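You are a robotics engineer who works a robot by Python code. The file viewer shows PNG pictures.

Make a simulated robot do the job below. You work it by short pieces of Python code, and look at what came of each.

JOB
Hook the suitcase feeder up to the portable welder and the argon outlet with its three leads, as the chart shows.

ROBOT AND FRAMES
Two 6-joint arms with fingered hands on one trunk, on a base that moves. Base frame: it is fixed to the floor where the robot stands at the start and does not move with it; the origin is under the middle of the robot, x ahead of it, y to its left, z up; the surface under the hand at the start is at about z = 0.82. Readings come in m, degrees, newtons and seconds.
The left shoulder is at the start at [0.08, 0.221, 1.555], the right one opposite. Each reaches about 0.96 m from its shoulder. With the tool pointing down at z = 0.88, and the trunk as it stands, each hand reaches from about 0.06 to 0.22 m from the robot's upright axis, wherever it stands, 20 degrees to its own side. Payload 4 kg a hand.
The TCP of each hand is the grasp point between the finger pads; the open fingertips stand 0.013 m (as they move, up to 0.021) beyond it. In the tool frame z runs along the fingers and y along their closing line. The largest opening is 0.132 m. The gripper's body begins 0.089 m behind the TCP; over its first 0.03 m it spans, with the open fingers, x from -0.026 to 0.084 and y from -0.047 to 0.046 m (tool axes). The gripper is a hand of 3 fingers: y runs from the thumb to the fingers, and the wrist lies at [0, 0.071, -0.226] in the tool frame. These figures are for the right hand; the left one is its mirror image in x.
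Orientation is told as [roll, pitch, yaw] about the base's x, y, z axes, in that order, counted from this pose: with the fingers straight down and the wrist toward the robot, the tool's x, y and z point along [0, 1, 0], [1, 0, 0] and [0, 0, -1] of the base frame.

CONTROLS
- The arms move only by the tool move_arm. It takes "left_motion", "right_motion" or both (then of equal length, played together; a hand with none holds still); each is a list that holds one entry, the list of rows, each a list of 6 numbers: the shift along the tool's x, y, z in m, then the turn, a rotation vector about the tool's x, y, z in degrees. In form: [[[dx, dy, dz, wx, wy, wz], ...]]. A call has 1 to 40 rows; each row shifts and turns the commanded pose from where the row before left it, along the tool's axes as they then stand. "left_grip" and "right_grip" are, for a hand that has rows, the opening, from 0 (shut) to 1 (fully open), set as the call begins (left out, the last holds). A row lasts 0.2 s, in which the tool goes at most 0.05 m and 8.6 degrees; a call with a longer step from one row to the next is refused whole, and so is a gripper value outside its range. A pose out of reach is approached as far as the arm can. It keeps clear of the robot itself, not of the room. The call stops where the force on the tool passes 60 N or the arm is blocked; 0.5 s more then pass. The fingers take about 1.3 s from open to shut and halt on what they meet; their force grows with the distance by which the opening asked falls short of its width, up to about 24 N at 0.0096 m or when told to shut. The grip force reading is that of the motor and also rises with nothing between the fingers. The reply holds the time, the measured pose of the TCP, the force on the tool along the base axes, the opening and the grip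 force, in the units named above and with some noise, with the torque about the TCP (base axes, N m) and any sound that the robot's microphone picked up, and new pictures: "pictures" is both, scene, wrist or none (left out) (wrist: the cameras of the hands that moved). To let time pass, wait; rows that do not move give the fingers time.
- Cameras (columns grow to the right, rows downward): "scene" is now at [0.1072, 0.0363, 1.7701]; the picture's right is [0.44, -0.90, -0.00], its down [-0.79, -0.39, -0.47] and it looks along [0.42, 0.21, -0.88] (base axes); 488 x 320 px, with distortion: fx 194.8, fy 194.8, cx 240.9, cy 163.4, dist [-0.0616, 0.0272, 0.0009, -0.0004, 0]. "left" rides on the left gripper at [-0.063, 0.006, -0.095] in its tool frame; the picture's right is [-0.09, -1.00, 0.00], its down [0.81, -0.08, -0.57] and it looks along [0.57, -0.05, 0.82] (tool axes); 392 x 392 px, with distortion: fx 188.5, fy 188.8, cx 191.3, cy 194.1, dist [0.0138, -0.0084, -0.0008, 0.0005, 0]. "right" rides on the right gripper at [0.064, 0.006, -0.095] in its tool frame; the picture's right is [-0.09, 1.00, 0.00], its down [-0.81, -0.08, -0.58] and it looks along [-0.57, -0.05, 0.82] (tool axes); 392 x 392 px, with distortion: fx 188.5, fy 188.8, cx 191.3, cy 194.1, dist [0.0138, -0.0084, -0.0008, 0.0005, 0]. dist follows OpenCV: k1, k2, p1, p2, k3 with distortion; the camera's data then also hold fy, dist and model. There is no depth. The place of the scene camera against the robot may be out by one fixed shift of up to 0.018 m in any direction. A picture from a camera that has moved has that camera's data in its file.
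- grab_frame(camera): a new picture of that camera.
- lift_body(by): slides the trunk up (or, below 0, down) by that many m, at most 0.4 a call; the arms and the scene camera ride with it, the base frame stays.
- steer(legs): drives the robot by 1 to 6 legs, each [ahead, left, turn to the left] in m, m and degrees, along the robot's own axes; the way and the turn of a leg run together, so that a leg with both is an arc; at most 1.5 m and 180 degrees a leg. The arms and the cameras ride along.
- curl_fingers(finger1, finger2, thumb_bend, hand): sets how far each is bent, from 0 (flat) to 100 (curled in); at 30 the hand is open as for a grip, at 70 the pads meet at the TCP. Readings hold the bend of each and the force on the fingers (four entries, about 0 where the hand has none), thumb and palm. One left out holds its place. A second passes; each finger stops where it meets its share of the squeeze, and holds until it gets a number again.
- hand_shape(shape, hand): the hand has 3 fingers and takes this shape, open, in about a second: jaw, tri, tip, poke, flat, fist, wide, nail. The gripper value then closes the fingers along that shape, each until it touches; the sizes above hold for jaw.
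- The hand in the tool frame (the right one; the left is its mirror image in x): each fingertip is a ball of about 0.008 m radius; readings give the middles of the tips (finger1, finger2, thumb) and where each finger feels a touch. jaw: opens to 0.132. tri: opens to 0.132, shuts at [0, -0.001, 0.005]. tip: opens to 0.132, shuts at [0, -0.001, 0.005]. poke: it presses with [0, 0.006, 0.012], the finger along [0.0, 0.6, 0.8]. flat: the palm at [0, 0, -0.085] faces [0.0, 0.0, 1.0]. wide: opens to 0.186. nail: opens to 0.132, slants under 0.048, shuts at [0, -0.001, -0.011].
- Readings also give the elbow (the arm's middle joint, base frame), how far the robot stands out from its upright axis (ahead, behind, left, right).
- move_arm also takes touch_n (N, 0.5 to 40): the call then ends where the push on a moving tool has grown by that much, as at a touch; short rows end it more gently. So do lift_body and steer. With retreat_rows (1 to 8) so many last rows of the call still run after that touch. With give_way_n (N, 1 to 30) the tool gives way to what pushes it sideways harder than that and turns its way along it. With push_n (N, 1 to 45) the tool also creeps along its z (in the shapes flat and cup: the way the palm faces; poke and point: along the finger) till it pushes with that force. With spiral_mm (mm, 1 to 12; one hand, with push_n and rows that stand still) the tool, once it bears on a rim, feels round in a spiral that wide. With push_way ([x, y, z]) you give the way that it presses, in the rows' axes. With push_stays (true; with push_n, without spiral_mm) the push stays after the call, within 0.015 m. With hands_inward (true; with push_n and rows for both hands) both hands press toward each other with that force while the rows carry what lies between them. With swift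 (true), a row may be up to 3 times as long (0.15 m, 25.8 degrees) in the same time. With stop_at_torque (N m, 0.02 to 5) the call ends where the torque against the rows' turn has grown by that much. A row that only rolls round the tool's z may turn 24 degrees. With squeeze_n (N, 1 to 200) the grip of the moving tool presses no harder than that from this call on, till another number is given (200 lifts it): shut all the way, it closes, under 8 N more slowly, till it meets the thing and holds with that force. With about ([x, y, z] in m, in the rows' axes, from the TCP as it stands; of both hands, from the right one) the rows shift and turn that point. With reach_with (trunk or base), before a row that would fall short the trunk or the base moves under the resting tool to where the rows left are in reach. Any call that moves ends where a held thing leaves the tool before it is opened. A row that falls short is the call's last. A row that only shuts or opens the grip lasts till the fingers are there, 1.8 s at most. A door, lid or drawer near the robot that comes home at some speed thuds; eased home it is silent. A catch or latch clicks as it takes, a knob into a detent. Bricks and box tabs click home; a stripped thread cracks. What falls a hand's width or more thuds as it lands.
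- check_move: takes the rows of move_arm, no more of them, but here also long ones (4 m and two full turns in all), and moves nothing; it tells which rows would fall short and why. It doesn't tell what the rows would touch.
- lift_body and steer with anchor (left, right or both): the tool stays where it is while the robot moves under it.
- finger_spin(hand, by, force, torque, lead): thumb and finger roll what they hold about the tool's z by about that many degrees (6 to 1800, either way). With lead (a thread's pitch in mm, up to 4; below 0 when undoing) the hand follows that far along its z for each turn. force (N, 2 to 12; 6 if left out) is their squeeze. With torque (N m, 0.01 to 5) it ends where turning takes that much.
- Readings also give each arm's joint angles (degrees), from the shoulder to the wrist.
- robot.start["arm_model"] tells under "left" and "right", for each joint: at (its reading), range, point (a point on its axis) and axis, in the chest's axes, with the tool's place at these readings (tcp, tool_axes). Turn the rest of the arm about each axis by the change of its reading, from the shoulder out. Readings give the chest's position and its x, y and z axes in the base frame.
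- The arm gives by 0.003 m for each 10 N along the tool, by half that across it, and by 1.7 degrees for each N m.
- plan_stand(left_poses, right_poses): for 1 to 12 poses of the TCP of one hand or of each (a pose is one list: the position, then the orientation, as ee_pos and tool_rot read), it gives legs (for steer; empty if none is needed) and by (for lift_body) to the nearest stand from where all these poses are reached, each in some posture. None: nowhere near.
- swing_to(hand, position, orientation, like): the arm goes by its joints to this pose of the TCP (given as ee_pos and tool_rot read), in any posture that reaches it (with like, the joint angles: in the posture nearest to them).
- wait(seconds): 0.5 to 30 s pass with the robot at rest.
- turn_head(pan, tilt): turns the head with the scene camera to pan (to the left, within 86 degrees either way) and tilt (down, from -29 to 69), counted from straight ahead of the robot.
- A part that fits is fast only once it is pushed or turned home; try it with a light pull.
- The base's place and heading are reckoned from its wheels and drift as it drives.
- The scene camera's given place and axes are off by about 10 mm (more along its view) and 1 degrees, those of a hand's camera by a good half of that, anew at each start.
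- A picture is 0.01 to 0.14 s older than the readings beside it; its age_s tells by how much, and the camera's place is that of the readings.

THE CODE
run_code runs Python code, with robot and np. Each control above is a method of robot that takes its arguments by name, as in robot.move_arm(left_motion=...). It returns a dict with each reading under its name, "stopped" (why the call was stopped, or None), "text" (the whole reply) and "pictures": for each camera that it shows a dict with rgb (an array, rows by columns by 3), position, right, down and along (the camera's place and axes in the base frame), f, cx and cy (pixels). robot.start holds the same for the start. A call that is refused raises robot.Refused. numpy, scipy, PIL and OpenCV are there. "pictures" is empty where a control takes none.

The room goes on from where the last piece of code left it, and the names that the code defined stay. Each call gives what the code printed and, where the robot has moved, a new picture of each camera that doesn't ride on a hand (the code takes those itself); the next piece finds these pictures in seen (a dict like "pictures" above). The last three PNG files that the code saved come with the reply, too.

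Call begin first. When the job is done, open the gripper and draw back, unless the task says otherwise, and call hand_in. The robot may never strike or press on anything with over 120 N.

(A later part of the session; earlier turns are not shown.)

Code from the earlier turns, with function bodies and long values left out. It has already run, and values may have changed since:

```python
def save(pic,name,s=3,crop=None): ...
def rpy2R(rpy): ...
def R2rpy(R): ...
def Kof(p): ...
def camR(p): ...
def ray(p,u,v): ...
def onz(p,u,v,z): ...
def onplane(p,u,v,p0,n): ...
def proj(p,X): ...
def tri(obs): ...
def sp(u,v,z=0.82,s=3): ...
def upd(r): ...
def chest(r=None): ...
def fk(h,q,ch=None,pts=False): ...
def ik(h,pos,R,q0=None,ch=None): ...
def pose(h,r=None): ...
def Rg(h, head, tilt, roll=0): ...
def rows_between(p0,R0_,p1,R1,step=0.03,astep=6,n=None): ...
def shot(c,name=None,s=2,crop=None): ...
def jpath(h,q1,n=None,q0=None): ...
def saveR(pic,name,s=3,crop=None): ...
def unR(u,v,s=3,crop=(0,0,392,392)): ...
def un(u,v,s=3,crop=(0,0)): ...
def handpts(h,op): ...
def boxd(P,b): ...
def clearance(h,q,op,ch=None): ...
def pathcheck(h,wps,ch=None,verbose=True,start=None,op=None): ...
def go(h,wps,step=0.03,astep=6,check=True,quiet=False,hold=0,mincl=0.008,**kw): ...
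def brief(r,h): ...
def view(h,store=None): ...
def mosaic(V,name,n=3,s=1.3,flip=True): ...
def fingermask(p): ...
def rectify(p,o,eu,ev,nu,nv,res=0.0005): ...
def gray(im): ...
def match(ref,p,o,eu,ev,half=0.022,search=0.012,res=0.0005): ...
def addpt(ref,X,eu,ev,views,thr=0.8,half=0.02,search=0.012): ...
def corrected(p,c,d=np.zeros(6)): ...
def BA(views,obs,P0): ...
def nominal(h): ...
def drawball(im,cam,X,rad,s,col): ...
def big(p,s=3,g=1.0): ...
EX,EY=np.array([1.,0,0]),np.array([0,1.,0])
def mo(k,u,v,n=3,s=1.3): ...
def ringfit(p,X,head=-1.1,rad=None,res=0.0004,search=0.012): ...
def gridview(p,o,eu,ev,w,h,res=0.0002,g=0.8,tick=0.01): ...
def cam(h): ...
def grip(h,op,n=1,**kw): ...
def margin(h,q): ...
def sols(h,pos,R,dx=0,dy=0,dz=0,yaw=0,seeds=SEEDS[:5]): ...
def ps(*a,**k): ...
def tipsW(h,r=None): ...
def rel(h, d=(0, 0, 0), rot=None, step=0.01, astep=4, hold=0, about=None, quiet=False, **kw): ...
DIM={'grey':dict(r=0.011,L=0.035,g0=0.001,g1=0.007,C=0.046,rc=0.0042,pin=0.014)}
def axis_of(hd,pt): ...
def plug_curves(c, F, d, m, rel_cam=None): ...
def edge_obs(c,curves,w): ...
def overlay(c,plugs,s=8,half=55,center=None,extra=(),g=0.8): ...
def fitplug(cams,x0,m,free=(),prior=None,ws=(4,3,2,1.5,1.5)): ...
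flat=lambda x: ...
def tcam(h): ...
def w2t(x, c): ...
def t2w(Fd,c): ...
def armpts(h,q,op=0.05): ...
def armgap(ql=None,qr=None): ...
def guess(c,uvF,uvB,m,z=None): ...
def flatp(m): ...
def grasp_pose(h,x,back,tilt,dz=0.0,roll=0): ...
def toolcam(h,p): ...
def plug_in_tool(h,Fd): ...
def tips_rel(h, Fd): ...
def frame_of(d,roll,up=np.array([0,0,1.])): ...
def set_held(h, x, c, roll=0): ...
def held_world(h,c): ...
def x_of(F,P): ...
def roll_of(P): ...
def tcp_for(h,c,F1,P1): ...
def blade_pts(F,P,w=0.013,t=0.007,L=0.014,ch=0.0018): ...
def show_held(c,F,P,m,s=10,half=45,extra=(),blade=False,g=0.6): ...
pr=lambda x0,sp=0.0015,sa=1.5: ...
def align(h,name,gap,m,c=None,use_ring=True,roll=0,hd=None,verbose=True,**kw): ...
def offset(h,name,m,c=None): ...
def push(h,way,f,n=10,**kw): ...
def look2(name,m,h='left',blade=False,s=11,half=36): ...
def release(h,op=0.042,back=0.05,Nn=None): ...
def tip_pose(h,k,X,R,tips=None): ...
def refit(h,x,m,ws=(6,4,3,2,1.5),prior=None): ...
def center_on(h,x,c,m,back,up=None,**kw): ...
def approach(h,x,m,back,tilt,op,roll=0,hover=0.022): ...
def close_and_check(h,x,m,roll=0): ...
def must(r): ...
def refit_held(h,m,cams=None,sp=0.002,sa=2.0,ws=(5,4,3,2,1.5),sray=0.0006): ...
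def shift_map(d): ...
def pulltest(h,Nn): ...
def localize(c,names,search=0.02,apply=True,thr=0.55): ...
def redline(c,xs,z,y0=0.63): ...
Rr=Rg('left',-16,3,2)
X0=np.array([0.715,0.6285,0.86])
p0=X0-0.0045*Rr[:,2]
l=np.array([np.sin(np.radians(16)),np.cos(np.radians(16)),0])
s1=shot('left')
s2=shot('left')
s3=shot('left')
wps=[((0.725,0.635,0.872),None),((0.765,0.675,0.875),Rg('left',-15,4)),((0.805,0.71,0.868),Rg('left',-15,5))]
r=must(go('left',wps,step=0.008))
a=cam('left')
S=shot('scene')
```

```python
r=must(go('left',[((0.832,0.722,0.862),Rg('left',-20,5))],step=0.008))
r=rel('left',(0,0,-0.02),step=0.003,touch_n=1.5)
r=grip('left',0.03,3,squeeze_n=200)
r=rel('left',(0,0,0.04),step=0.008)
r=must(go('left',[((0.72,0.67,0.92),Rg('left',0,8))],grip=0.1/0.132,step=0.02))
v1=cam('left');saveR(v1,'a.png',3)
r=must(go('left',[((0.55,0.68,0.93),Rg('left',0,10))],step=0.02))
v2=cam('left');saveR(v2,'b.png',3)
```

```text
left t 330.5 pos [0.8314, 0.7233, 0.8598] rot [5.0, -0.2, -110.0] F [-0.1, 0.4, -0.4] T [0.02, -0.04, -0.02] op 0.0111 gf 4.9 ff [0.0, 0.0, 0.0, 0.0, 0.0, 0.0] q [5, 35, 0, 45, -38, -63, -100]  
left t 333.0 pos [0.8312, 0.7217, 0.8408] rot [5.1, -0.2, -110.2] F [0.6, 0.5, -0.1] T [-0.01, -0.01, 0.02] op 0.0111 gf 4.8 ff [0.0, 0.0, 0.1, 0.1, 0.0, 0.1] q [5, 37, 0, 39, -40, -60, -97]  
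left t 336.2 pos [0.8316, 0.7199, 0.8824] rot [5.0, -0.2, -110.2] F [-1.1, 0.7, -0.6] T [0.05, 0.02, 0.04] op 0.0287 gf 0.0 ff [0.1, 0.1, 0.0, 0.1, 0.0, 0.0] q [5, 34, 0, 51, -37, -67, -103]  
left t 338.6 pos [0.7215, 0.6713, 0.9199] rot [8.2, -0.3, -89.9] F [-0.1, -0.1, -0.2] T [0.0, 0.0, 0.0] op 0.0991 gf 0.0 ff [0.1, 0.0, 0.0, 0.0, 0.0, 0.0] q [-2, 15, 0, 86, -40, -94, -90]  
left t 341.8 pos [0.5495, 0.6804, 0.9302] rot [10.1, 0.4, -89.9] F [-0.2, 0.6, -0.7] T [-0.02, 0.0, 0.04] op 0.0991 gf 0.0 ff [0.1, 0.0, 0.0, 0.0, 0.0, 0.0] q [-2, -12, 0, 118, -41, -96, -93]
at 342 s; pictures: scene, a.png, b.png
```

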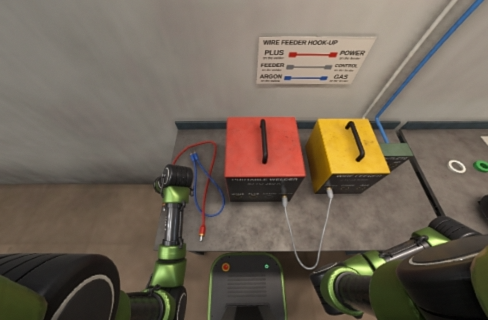

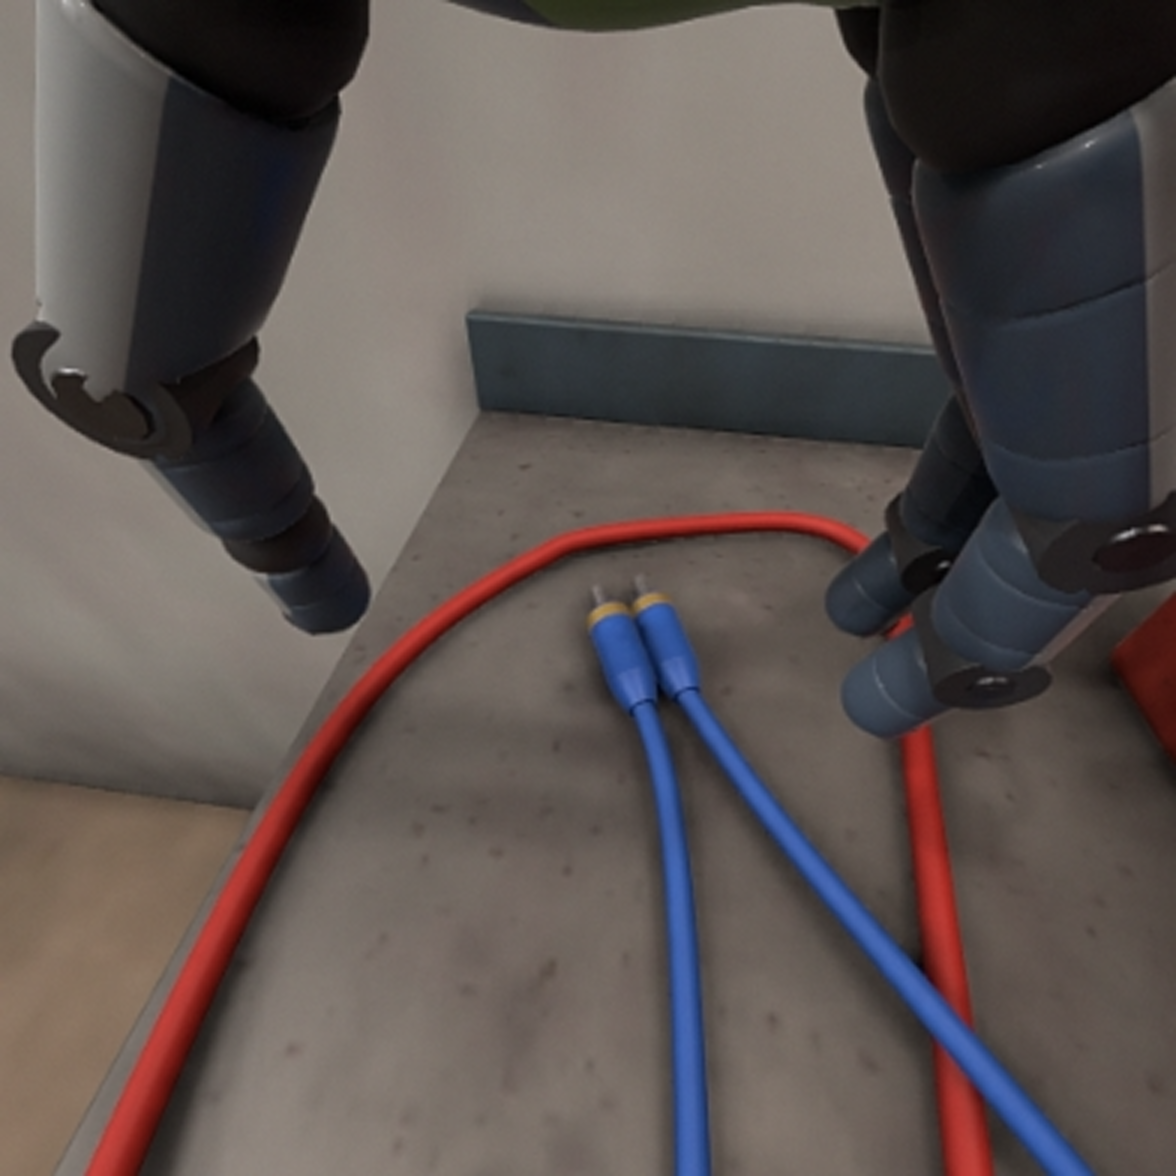

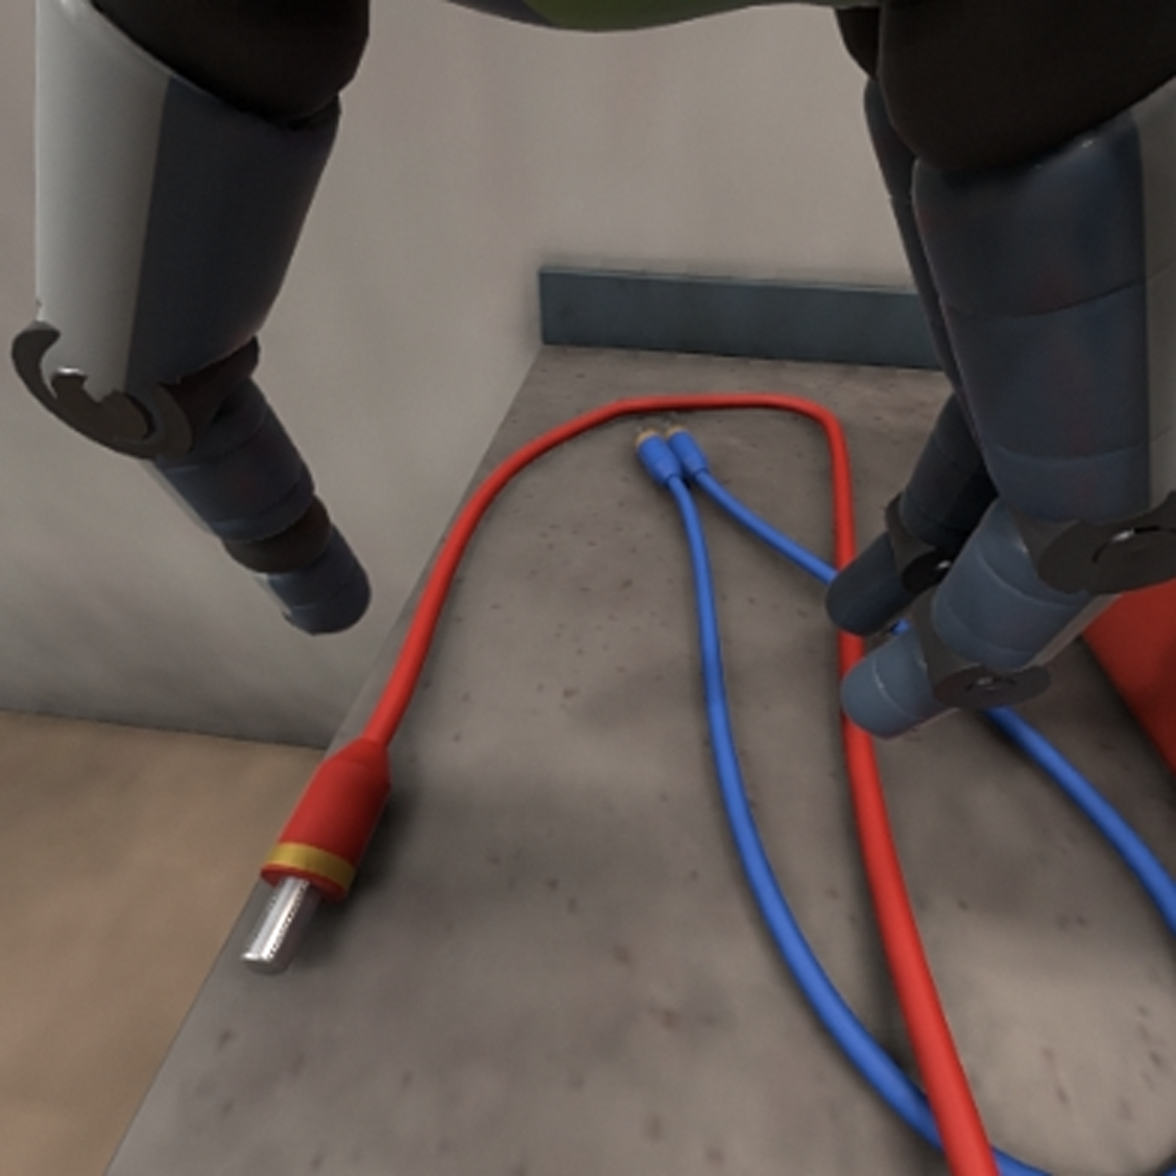

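```python
m=DIM['red']
x0=guess(v2,unR(304,876),unR(374,745),m);print(x0)
x,_,e=fitplug([v2],x0,m,prior=flatp(m),ws=(5,4,3,2,1.5));print(x,e,'edge',onz(v2,*unR(230,935),0.8215),onz(v2,*unR(340,740),0.8215))
save(overlay(v2,[(x,m)],8,50),'b.png',1)
d=axis_of(x[3],0);Rr=Rg('left',x[3]-180,3,-1)
p0=x[:3]-0.017*d+[0,0,0.025]-0.0047*Rr[:,2]
r=must(go('left',(p0,Rr),grip=0.042/0.132,step=0.015,mincl=0))
x,a,e=refit('left',x,m);print(x,e,tips_rel('left',w2t(x,a)).tolist())
center_on('left',x,a,m,0.017,up=0.006,touch_n=2)
x,a,e=refit('left',x,m);print(x,e,tips_rel('left',w2t(x,a)).tolist())
save(overlay(a,[(x,m)],7,65),'a.png',1)
```

```text
[  0.5246   0.7619   0.834  175.2494   0.    ]
[  0.5219   0.7609   0.834  177.9258   0.0221] 0.123 edge [0.5104 0.7819 0.8215] [0.5757 0.7777 0.8215]
left t 344.2 pos [0.5391, 0.7605, 0.8644] rot [2.6, -1.4, -92.0] F [-0.2, 0.3, -0.4] T [0.01, -0.04, 0.04] op 0.0425 gf 0.0 ff [0.1, 0.1, 0.0, 0.0, 0.0, 0.0] q [14, -9, 0, 106, -36, -83, -105]  
[  0.5205   0.7618   0.8337 177.5132   0.25  ] 0.2 [[6.6, 32.5, 23.4], [31.1, 31.9, 26.3], [18.5, -26.9, 24.5]]
[  0.5194   0.762    0.8335 177.85     0.3232] 0.229 [[5.0, 30.0, 5.2], [29.6, 29.5, 8.1], [17.2, -29.4, 6.4]]
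at 347 s; pictures: scene, b.png, a.png
```

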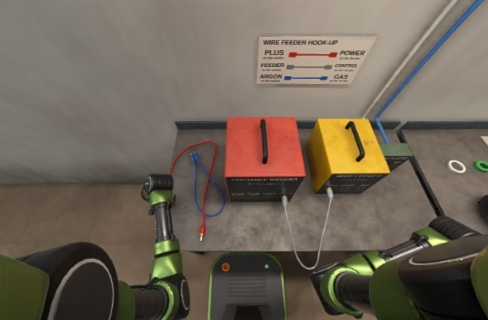

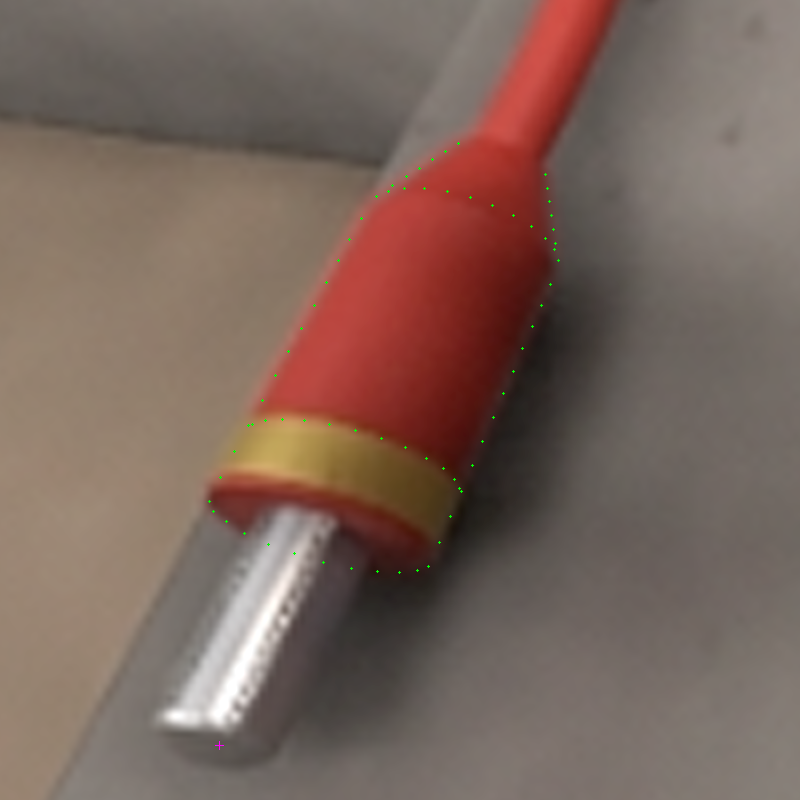

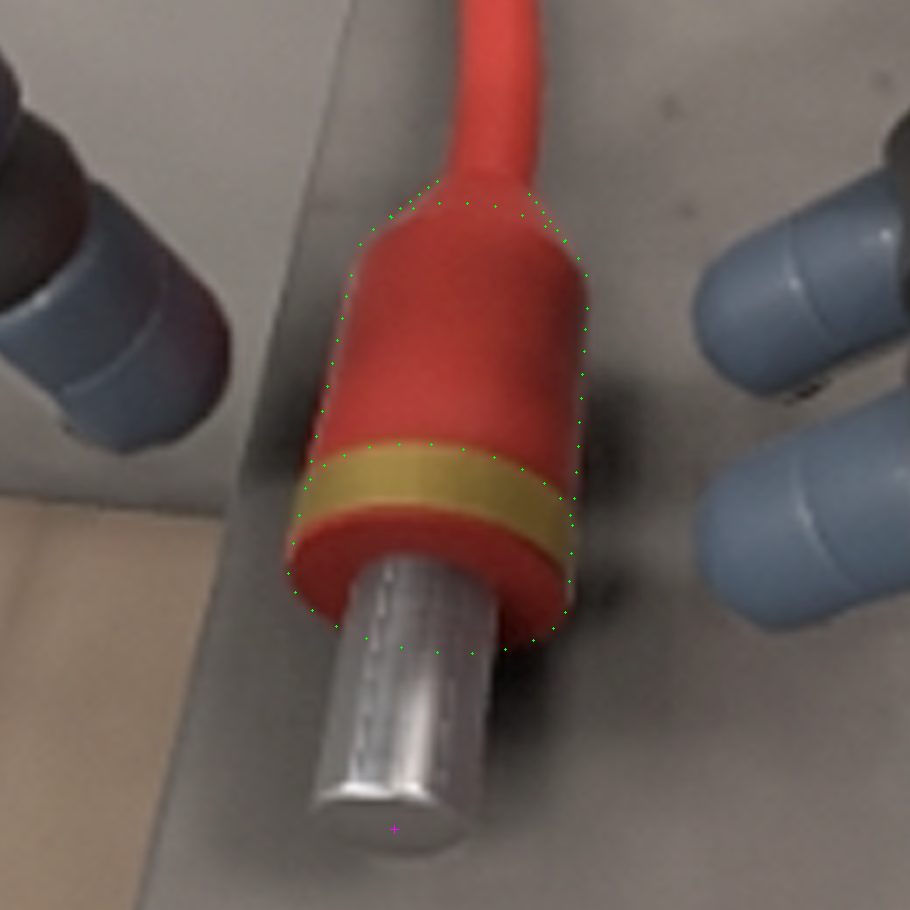

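```python
center_on('left',x,a,m,0.017,up=-0.001,touch_n=2);print(tipsW('left'))
r=grip('left',0,5);brief(r,'left')
must(rel('left',(0,0,0.005),step=0.002))
must(rel('left',(-0.025,-0.068,0),rot=(0,0,12),step=0.006,astep=2))
r=rel('left',(0,0,-0.008),step=0.0015,touch_n=2)
r=grip('left',0.04,4)
a=cam('left');saveR(a,'a.png',3)
```

```text
[[0.5226 0.7346 0.8323]
 [0.5472 0.7342 0.835 ]
 [0.537  0.7935 0.8333]]
left t 349.6 pos [0.5355, 0.7622, 0.8377] rot [2.5, -1.3, -92.0] F [0.1, 0.5, -0.4] T [0.03, -0.02, 0.02] op 0.0225 gf 24.0 ff [11.4, 11.4, 0.1, 0.0, 22.9, 0.0] q [15, -9, 0, 101, -37, -80, -102]  
left t 350.6 pos [0.5356, 0.7625, 0.8425] rot [2.6, -1.3, -92.0] F [0.2, 0.3, -0.7] T [-0.01, 0.0, 0.01] op 0.0225 gf 24.3 ff [11.5, 11.4, 0.0, 0.1, 22.7, 0.1] q [14, -9, 0, 102, -37, -80, -103]  
left t 353.7 pos [0.5117, 0.6956, 0.8427] rot [2.6, -1.3, -80.4] F [0.2, -0.7, -1.6] T [0.03, 0.01, 0.02] op 0.0225 gf 24.2 ff [11.4, 11.7, 0.0, 0.1, 23.2, 0.1] q [2, -12, 0, 105, -39, -95, -84]  
left t 355.7 pos [0.5114, 0.694, 0.8361] rot [2.6, -1.3, -80.5] F [-0.2, 0.8, 0.5] T [-0.01, 0.02, -0.03] op 0.0228 gf 23.8 ff [11.7, 11.8, 0.0, 0.1, 23.3, 0.1] q [2, -12, 0, 104, -39, -94, -83] STOP stopped in row 6 (left hand): the force on the tool changed by as much as was asked; the commanded pose now lies on the row's line, as far along as the tool got
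   >> stopped in row 6 (left hand): the force on the tool changed by as much as was asked; the commanded pose now lies on the row's line, as far along as the tool got
at 358 s; pictures: scene, a.png
```

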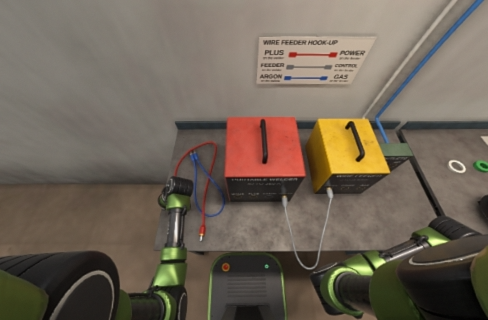

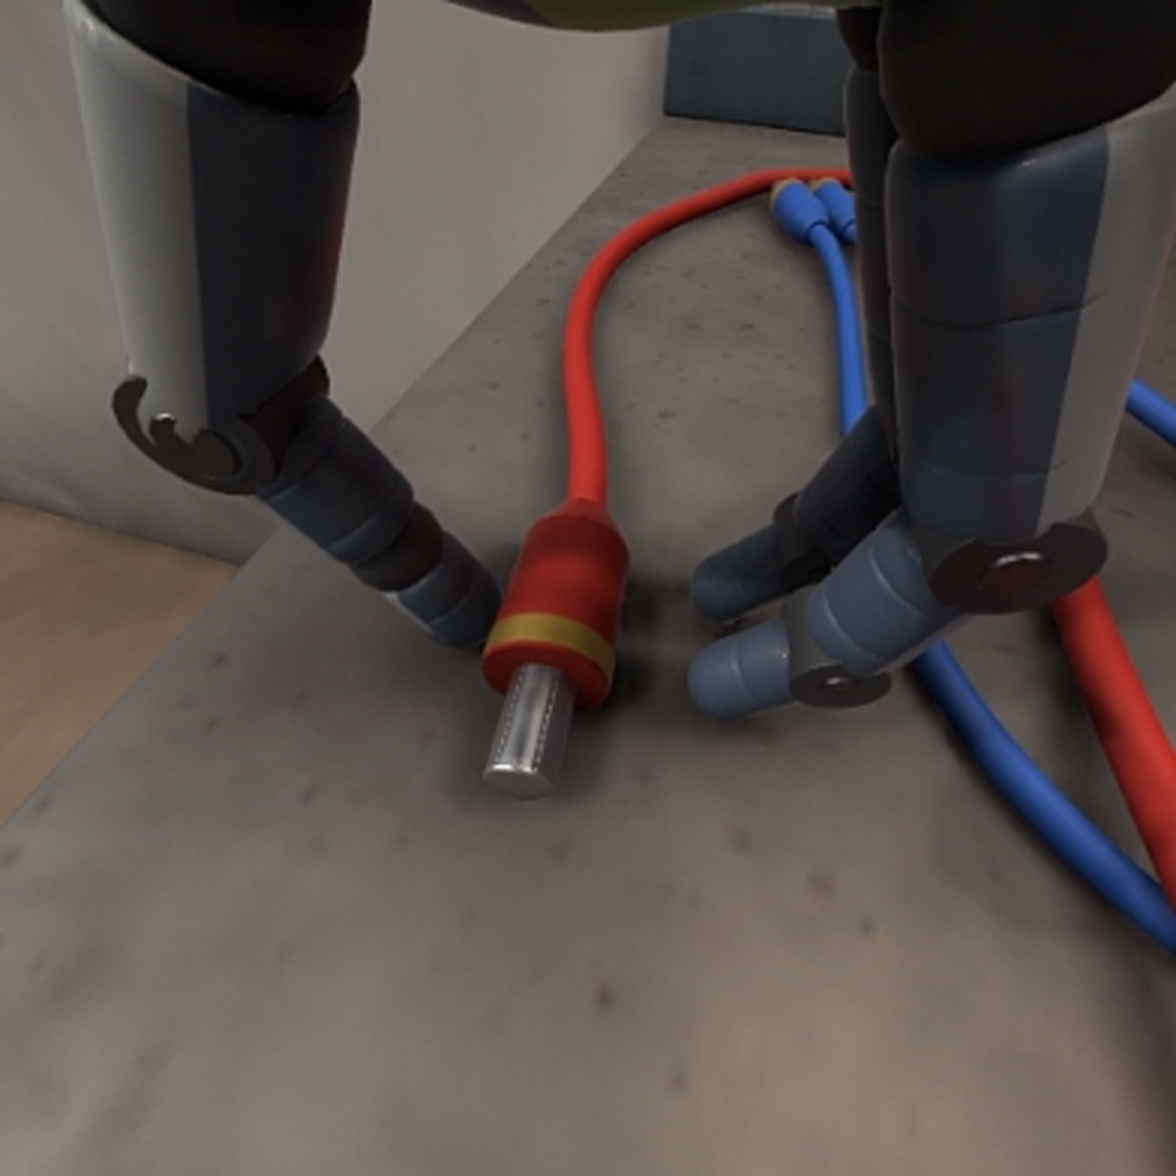

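```python
x=np.array([0.494,0.698,0.8335,182,0]);x,a,e=refit('left',x,m,ws=(8,6,4,3,2,1.5));print(x,tips_rel('left',w2t(x,a)).tolist())
ims=[]
for i in range(3):
    r=rel('left',(0,0.008,0.0003),step=0.001,quiet=True,hold=2)
    x1=x.copy();x1[1]+=0.004
    x,a,e=refit('left',x1,m,ws=(8,6,4,3,2,1.5));t=tips_rel('left',w2t(x,a));print(x,e,t.tolist());ims.append(a)
    if t[2,1]<-25: break
mosaic(ims,'a.png',3,1.3)
```

```text
[  0.4951   0.6988   0.8338 186.9507   0.3733] [[6.4, 35.7, -1.5], [30.6, 34.7, -0.3], [16.2, -21.4, -1.2]]
[  0.4936   0.7034   0.8339 185.7023   0.3702] 0.265 [[7.6, 34.3, -1.3], [31.7, 32.7, -0.1], [16.0, -23.1, -1.1]]
[  0.4925   0.7045   0.8337 185.684    0.2999] 0.313 [[8.3, 25.3, -1.3], [32.4, 23.7, -0.2], [16.6, -32.0, -1.1]]
at 364 s; pictures: scene, a.png
```

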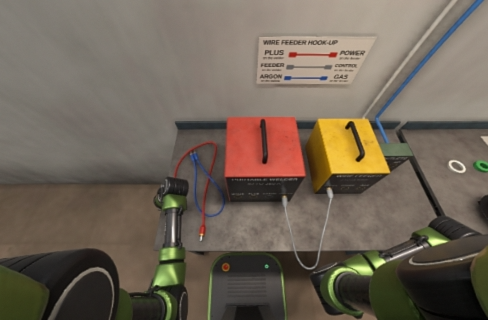

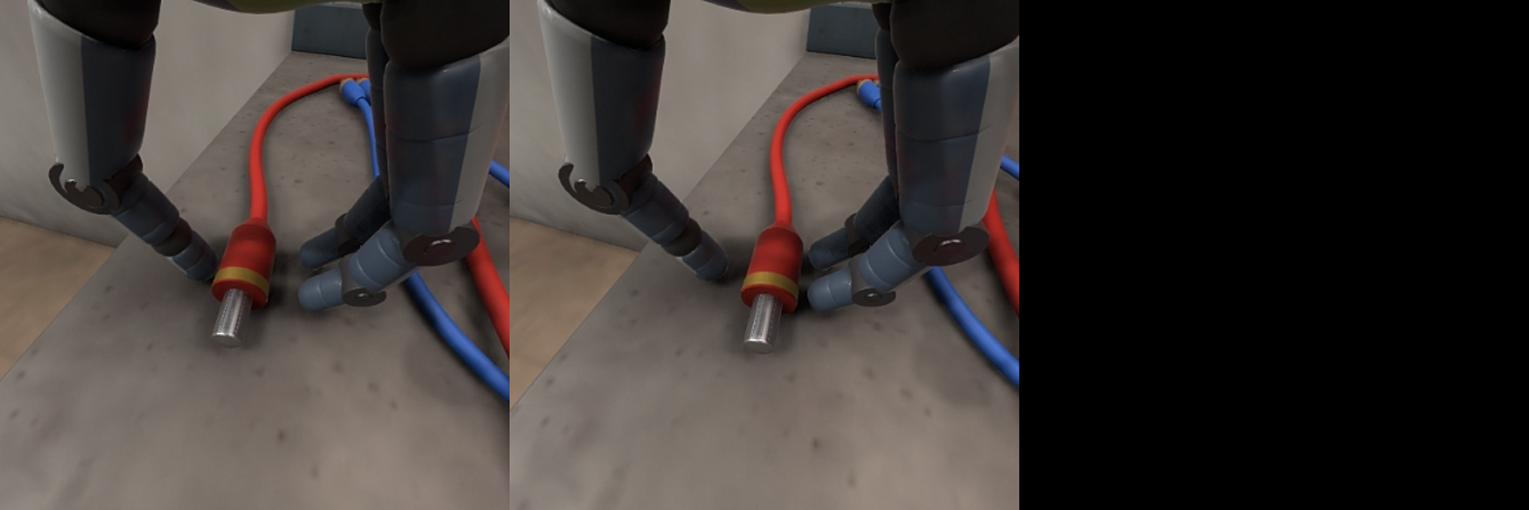

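```python
r=rel('left',(0,-0.003,0),quiet=True);r=rel('left',(0,0,0.05),step=0.01,quiet=True)
r=must(go('left',[((0.72,0.685,0.90),Rg('left',5,8))],grip=1,step=0.025));v1=cam('left')
r=must(go('left',[((0.72,0.625,0.89),Rg('left',15,8,-10))],step=0.02));v2=cam('left')
save(np.hstack([gridview(c,(0.76,0.60,0.829),-EY,-EX,0.24,0.30,0.00031,tick=0.02) for c in(v1,v2)]),'a.png',1)
def blueline(c,xs,z,y0,w=0.018):
    out=[];n=int(w/0.0003)
    for x_,yy in zip(xs,y0):
        im=rectify(c,(x_,yy,z),EY,EX,2*n+1,5,0.0003).astype(float).mean(0);ww=np.clip(im[:,2]-1.4*im[:,0]-5,0,25)
        out.append(yy+(ww@np.arange(-n,n+1))/ww.sum()*0.0003 if ww.sum()>0 else np.nan)
    return np.array(out)
xs=np.array([0.69,0.71,0.73]);y0=[0.585,0.603,0.62]
y1a,y1b,y2a,y2b=[blueline(c,xs,z,y0) for c in(v1,v2) for z in(0.826,0.834)]
t=(y2a-y1a)/((y1b-y1a)-(y2b-y2a));print('z',0.826+0.008*t,'y',y1a+t*(y1b-y1a))
```

```text
left t 368.7 pos [0.7228, 0.6845, 0.9017] rot [7.7, 0.2, -84.6] F [0.2, -0.3, 0.7] T [0.03, -0.03, -0.01] op 0.1317 gf 0.0 ff [0.0, 0.1, 0.0, 0.1, 0.0, 0.0] q [0, 16, 0, 82, -41, -94, -85]  
left t 370.4 pos [0.7189, 0.6255, 0.8887] rot [8.3, -9.8, -75.2] F [-1.0, 0.5, -0.3] T [0.0, 0.0, 0.01] op 0.1317 gf 0.1 ff [0.1, 0.0, 0.0, 0.1, 0.0, 0.0] q [-3, 16, 0, 81, -31, -99, -73]  
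z [0.8357 0.8329 0.8316] y [0.5925 0.6064 0.62  ]
at 371 s; pictures: scene, a.png
```

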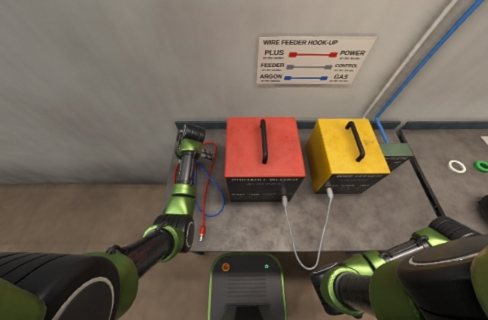

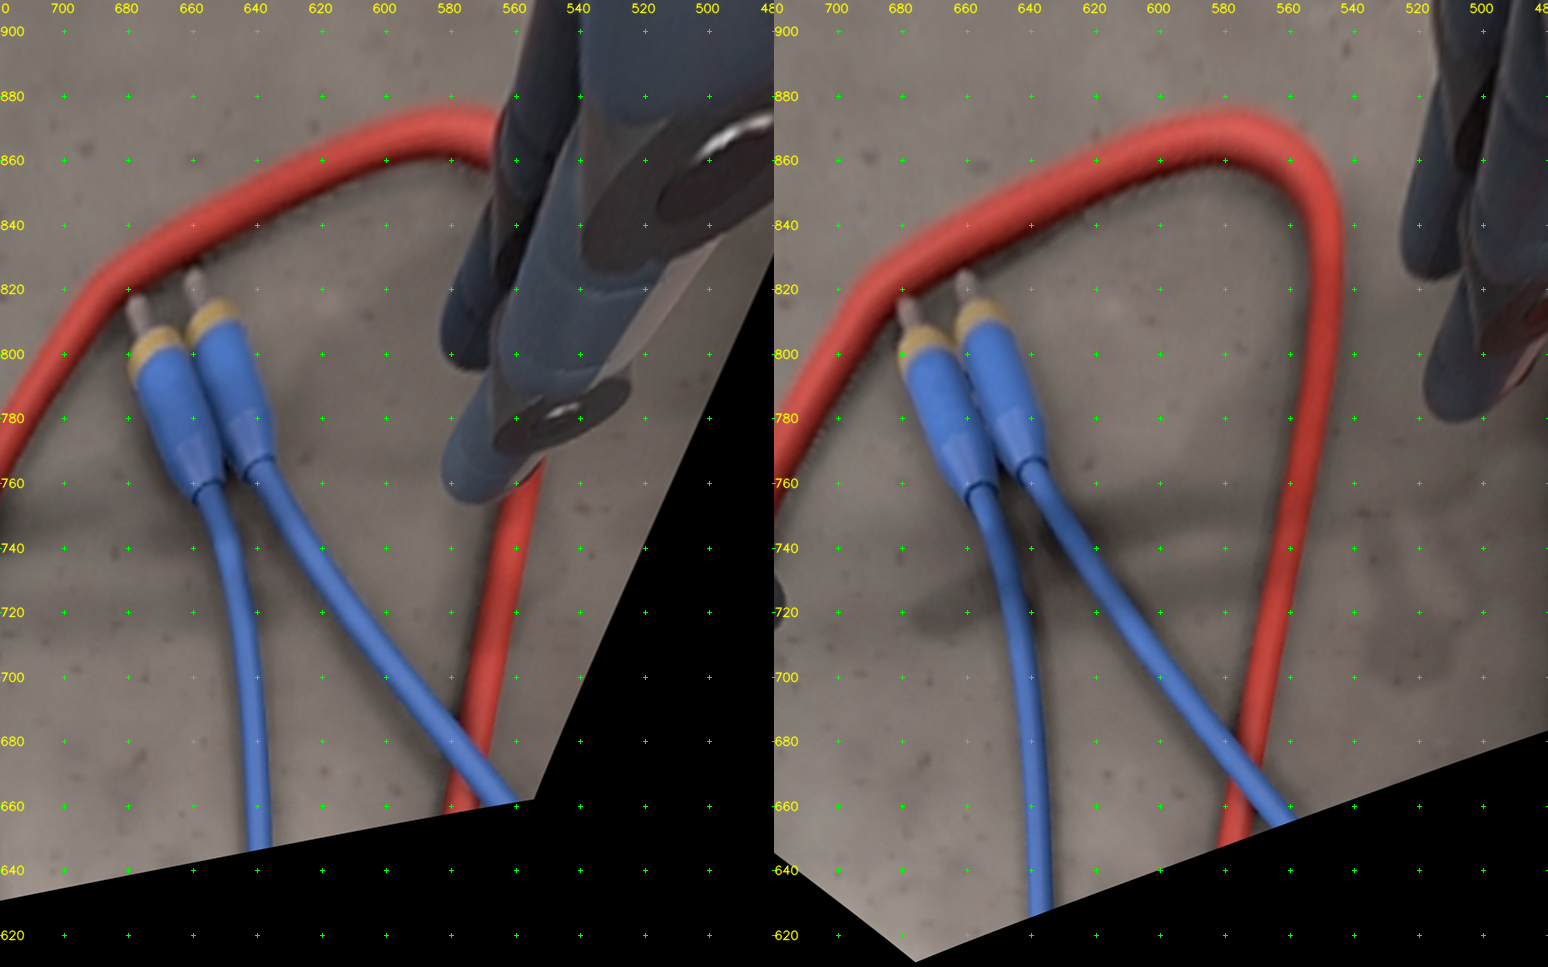

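```python
Rr=Rg('left',33,1,-2)
r=grip('left',0.016,2)
X0=np.array([0.725,0.6165,0.86]);p0=X0-0.0045*Rr[:,2]
r=must(go('left',(p0,Rr),step=0.01))
r=rel('left',(0,0,-0.016),step=0.004,touch_n=1.5,quiet=True)
a=cam('left');print(blueline(a,[0.71,0.725],0.8315,[0.606,0.617]),tipsW('left'))
r=rel('left',(0,0,-0.018),step=0.0015,touch_n=1.5);print(tipsW('left'))
s1=shot('left')
r=grip('left',0.0,8,squeeze_n=5);brief(r,'left');print(r['left_fingertips'])
s2=shot('left')
r=rel('left',(0,-0.003,0.025),step=0.004)
s3=shot('left')
mosaic([s['rgb'][90:290,100:300] for s in(s1,s2,s3)],'a.png',3,2.6)
```

```text
left t 374.7 pos [0.7248, 0.615, 0.8624] rot [1.0, -2.2, -56.8] F [-0.8, 0.3, -0.1] T [-0.01, 0.01, 0.02] op 0.0169 gf 0.1 ff [0.0, 0.0, 0.0, 0.1, 0.1, 0.1] q [-6, 27, 0, 59, -31, -109, -55]  
[0.605 0.615] [[0.7235 0.5943 0.8423]
 [0.7435 0.6086 0.8434]
 [0.7146 0.6286 0.8435]]
left t 379.6 pos [0.7237, 0.6165, 0.8349] rot [1.1, -2.2, -56.9] F [0.3, 0.4, -0.3] T [0.04, -0.02, -0.03] op 0.0169 gf 0.0 ff [0.0, 0.1, 0.0, 0.0, 0.0, 0.0] q [-6, 28, 0, 53, -30, -104, -52] STOP stopped in row 11 (left hand): the force on the tool changed by as much as was asked; the commanded pose now lies on the row's line, as far along as the tool got
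   >> stopped in row 11 (left hand): the force on the tool changed by as much as was asked; the commanded pose now lies on the row's line, as far along as the tool got
[[0.7228 0.5963 0.8295]
 [0.7428 0.6106 0.8306]
 [0.7139 0.6306 0.8307]]
left t 381.7 pos [0.7232, 0.6159, 0.8361] rot [1.0, -2.1, -56.8] F [-1.6, 0.3, 2.3] T [0.02, 0.04, 0.02] op 0.0 gf 5.0 ff [0.0, 0.1, 0.0, 0.1, 2.6, 0.0] q [-6, 29, 0, 53, -30, -104, -52]  
[[-0.0117, 0.0069, 0.0064], [0.0121, 0.0067, 0.0057], [0.0, -0.0145, 0.0052]]
left t 383.5 pos [0.7235, 0.6129, 0.861] rot [1.0, -2.1, -56.8] F [0.9, 0.2, -0.1] T [0.02, 0.02, -0.02] op 0.0 gf 4.8 ff [0.0, 0.0, 0.1, 0.0, 0.0, 0.0] q [-6, 27, 0, 59, -31, -109, -54]
at 383 s; pictures: scene, a.png
```

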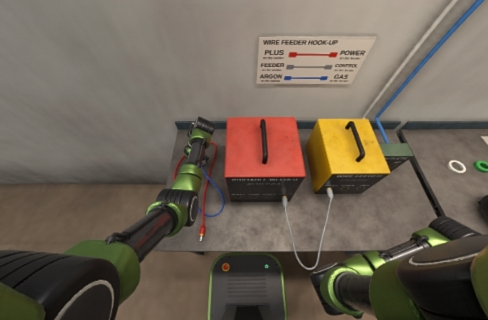

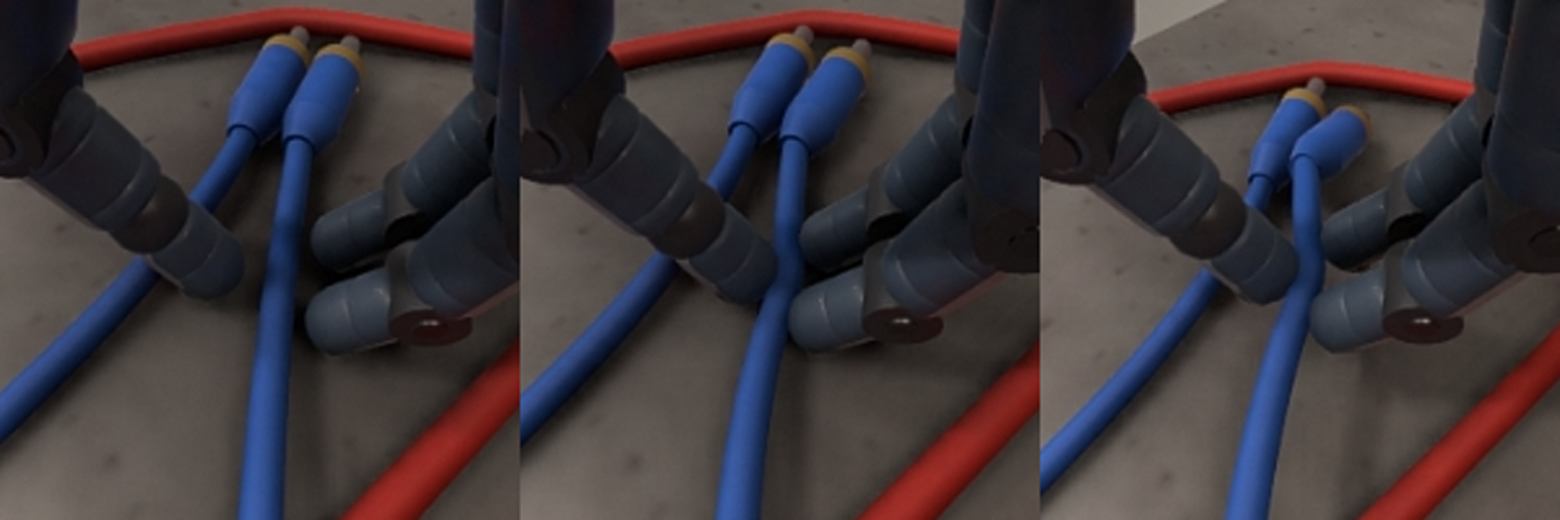

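```python
wps=[((0.715,0.61,0.88),Rg('left',20,4,-8)),((0.715,0.60,0.918),Rg('left',10,8,-15)),((0.735,0.538,0.918),Rg('left',-3,10,-28))]
pathcheck('left',wps+[((0.705,0.538,0.85),None)])
r=must(go('left',wps,step=0.008,astep=3,mincl=0.004))
r=upd(robot.wait(seconds=1));a=cam('left');saveR(a,'a.png',3);S=shot('scene');save(S,'b.png',7,(150,110,260,270))
```

```text
wp [0.715 0.61  0.88 ] [  -5.   20.    0.   74.  -31. -104.  -68.] err 0.0000 margin 8.7 {'welder': 0.032, 'table': 0.034}
  wp [0.715 0.6   0.918] [  -4.   15.    0.   87.  -26. -101.  -78.] err 0.0000 margin 8.7 {'welder': 0.032, 'table': 0.034}
  wp [0.735 0.538 0.918] [ -4.  17.   0.  83. -12. -93. -85.] err 0.0000 margin 8.7 {'welder': 0.032, 'table': 0.034}
  wp [0.705 0.538 0.85 ] [ -4.  12.   0.  79. -13. -84. -82.] err 0.0000 margin 8.7 {'welder': 0.032, 'table': 0.009}
left t 387.7 pos [0.7349, 0.5393, 0.9171] rot [10.1, -28.1, -92.8] F [0.0, 0.7, 0.6] T [0.0, 0.02, -0.03] op 0.0 gf 4.9 ff [0.0, 0.1, 0.0, 0.0, 0.1, 0.0] q [-4, 17, 0, 85, -12, -94, -85]
at 390 s; pictures: scene, a.png, b.png
```

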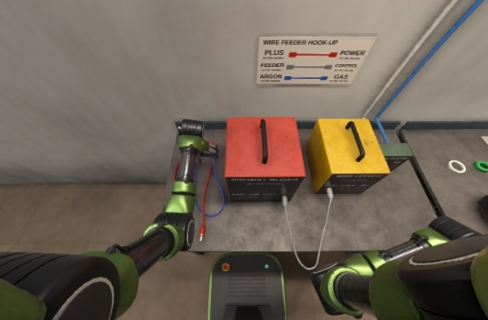

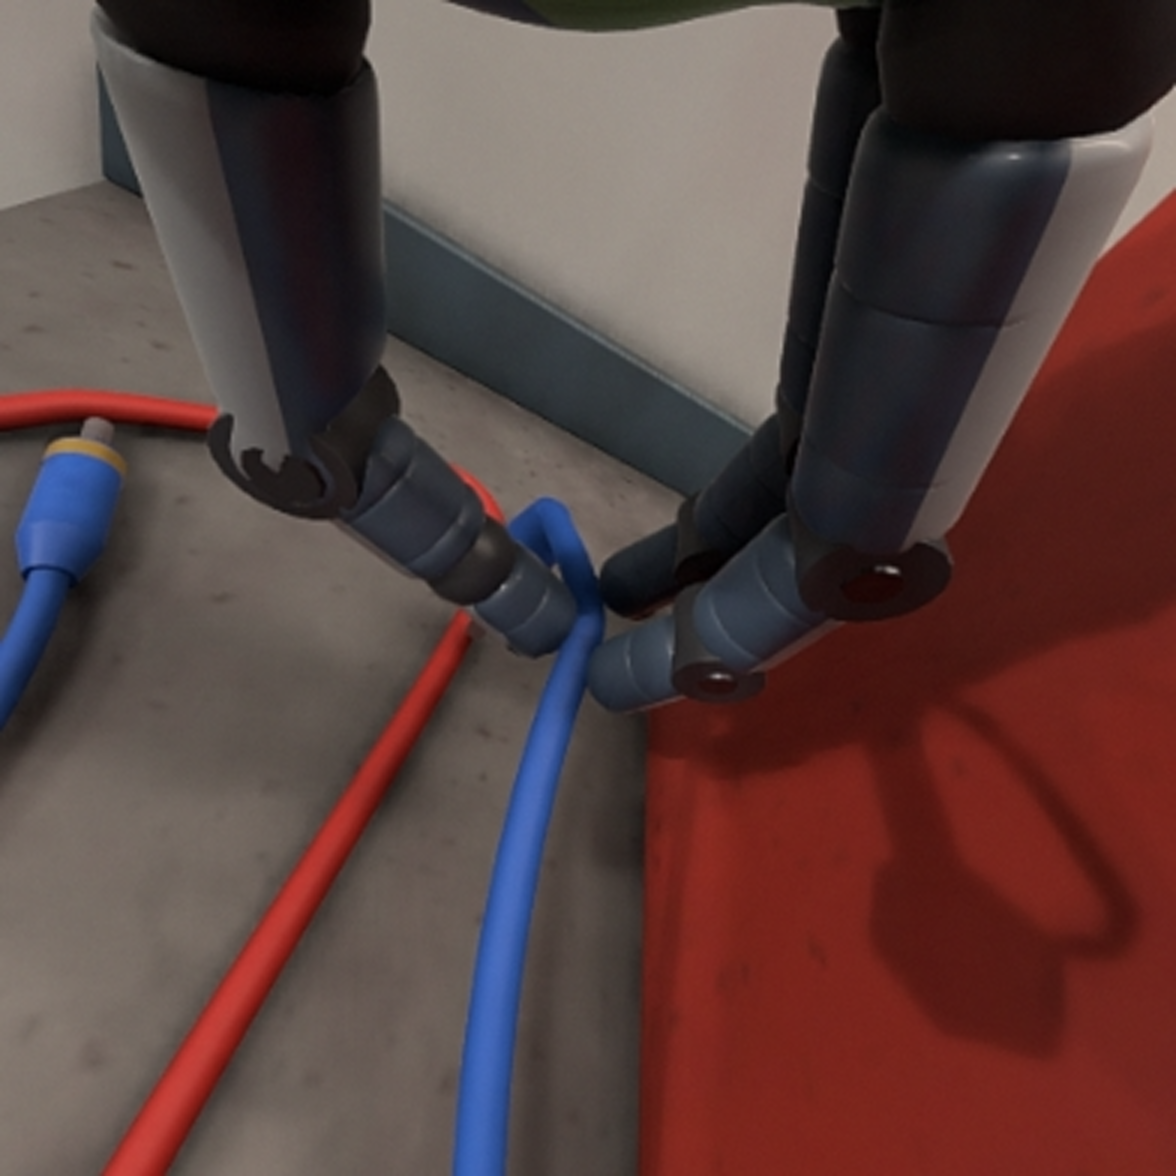

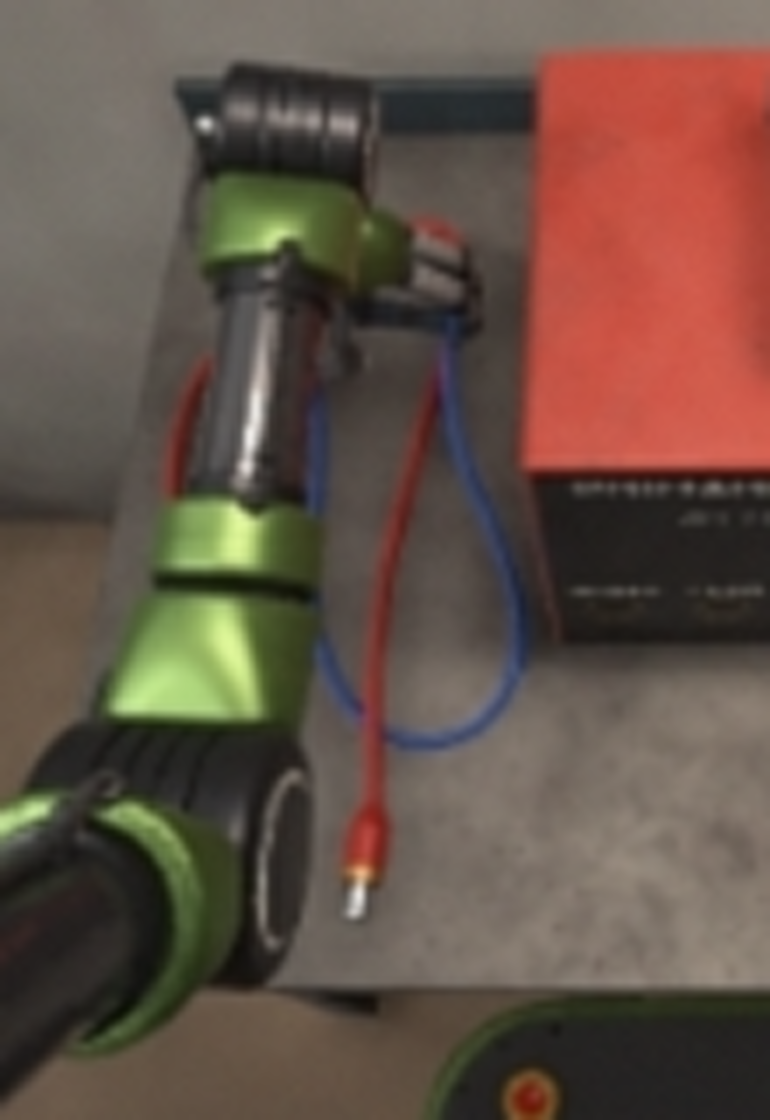

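```python
wps=[((0.74,0.524,0.918),Rg('left',-12,10,-30)),((0.735,0.524,0.89),None),((0.705,0.526,0.87),None)]
pathcheck('left',wps+[((0.70,0.526,0.85),None)])
r=must(go('left',wps,step=0.005,astep=3,mincl=0.004,touch_n=4))
a=cam('left');saveR(a,'a.png',3)
```

```text
wp [0.74  0.524 0.918] [ -4.  20.   0.  80.  -9. -90. -93.] err 0.0000 margin 23.4 {'welder': 0.025}
  wp [0.735 0.524 0.89 ] [ -4.  19.   0.  77.  -9. -86. -92.] err 0.0000 margin 23.4 {'welder': 0.025, 'table': 0.049}
  wp [0.705 0.526 0.87 ] [ -4.  14.   0.  80.  -9. -85. -92.] err 0.0000 margin 23.4 {'welder': 0.025, 'table': 0.029}
  wp [0.7   0.526 0.85 ] [ -4.  13.   0.  78.  -9. -82. -91.] err 0.0000 margin 23.4 {'welder': 0.025, 'table': 0.009}
left t 394.2 pos [0.7067, 0.5256, 0.8702] rot [10.0, -30.0, -102.1] F [0.4, 0.2, -0.4] T [0.0, -0.01, 0.0] op 0.0 gf 4.7 ff [0.1, 0.0, 0.0, 0.0, 0.1, 0.0] q [-4, 13, 0, 81, -9, -85, -92]
at 395 s; pictures: scene, a.png
```

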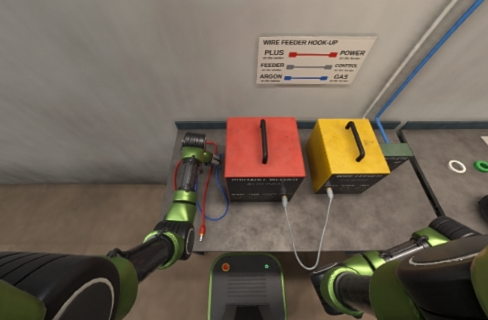

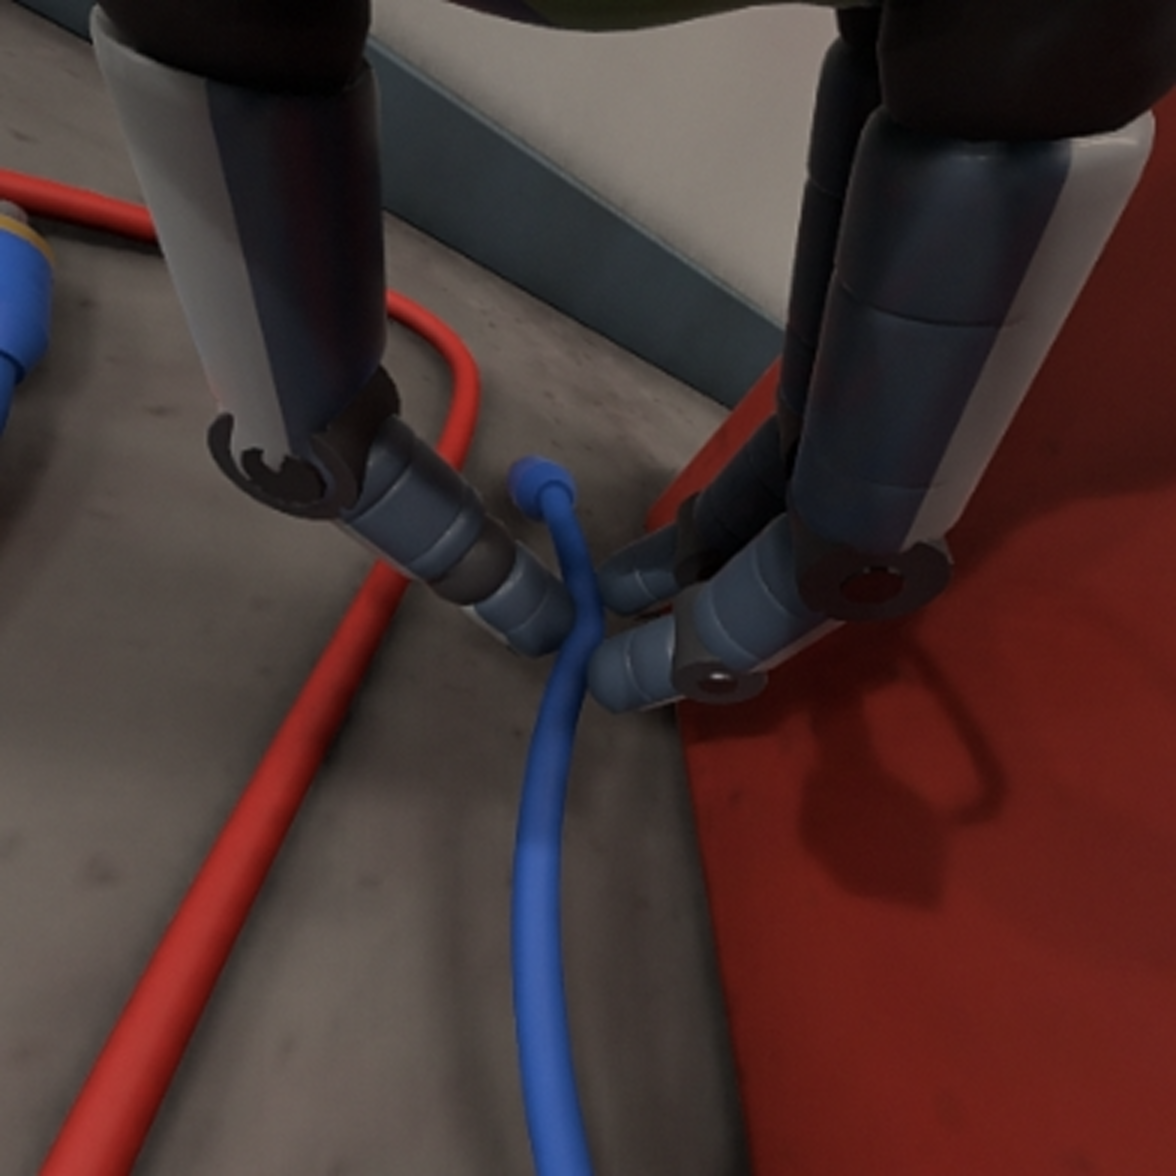

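```python
r=go('left',[((0.70,0.526,0.852),None)],step=0.004,mincl=0.002,touch_n=2)
r=grip('left',0.022,3,squeeze_n=200)
r=must(go('left',[((0.695,0.545,0.90),None),((0.66,0.66,0.94),Rg('left',0,12))],step=0.012,mincl=0.002))
r=must(go('left',[((0.50,0.66,0.95),Rg('left',-5,10))],grip=1,step=0.02))
v1=cam('left');saveR(v1,'a.png',3)
```

```text
left t 396.4 pos [0.6988, 0.524, 0.8525] rot [9.9, -30.0, -102.1] F [0.5, 0.0, -0.6] T [-0.01, 0.0, 0.03] op 0.0 gf 4.2 ff [0.1, 0.1, 0.1, 0.0, 0.1, 0.0] q [-4, 12, 0, 80, -9, -83, -91]  
left t 401.5 pos [0.6599, 0.6628, 0.9408] rot [11.7, 0.1, -90.4] F [0.3, 0.1, 0.7] T [-0.02, 0.02, -0.01] op 0.0225 gf 0.0 ff [0.1, 0.0, 0.1, 0.0, 0.0, 0.0] q [-4, 4, 0, 104, -41, -97, -91]  
left t 403.9 pos [0.5017, 0.6593, 0.9495] rot [10.3, -0.1, -94.9] F [0.2, 0.3, -0.4] T [0.02, -0.03, 0.03] op 0.1319 gf 0.0 ff [0.1, 0.1, 0.1, 0.1, 0.1, 0.1] q [-6, -20, 0, 128, -40, -96, -94]
at 404 s; pictures: scene, a.png
```

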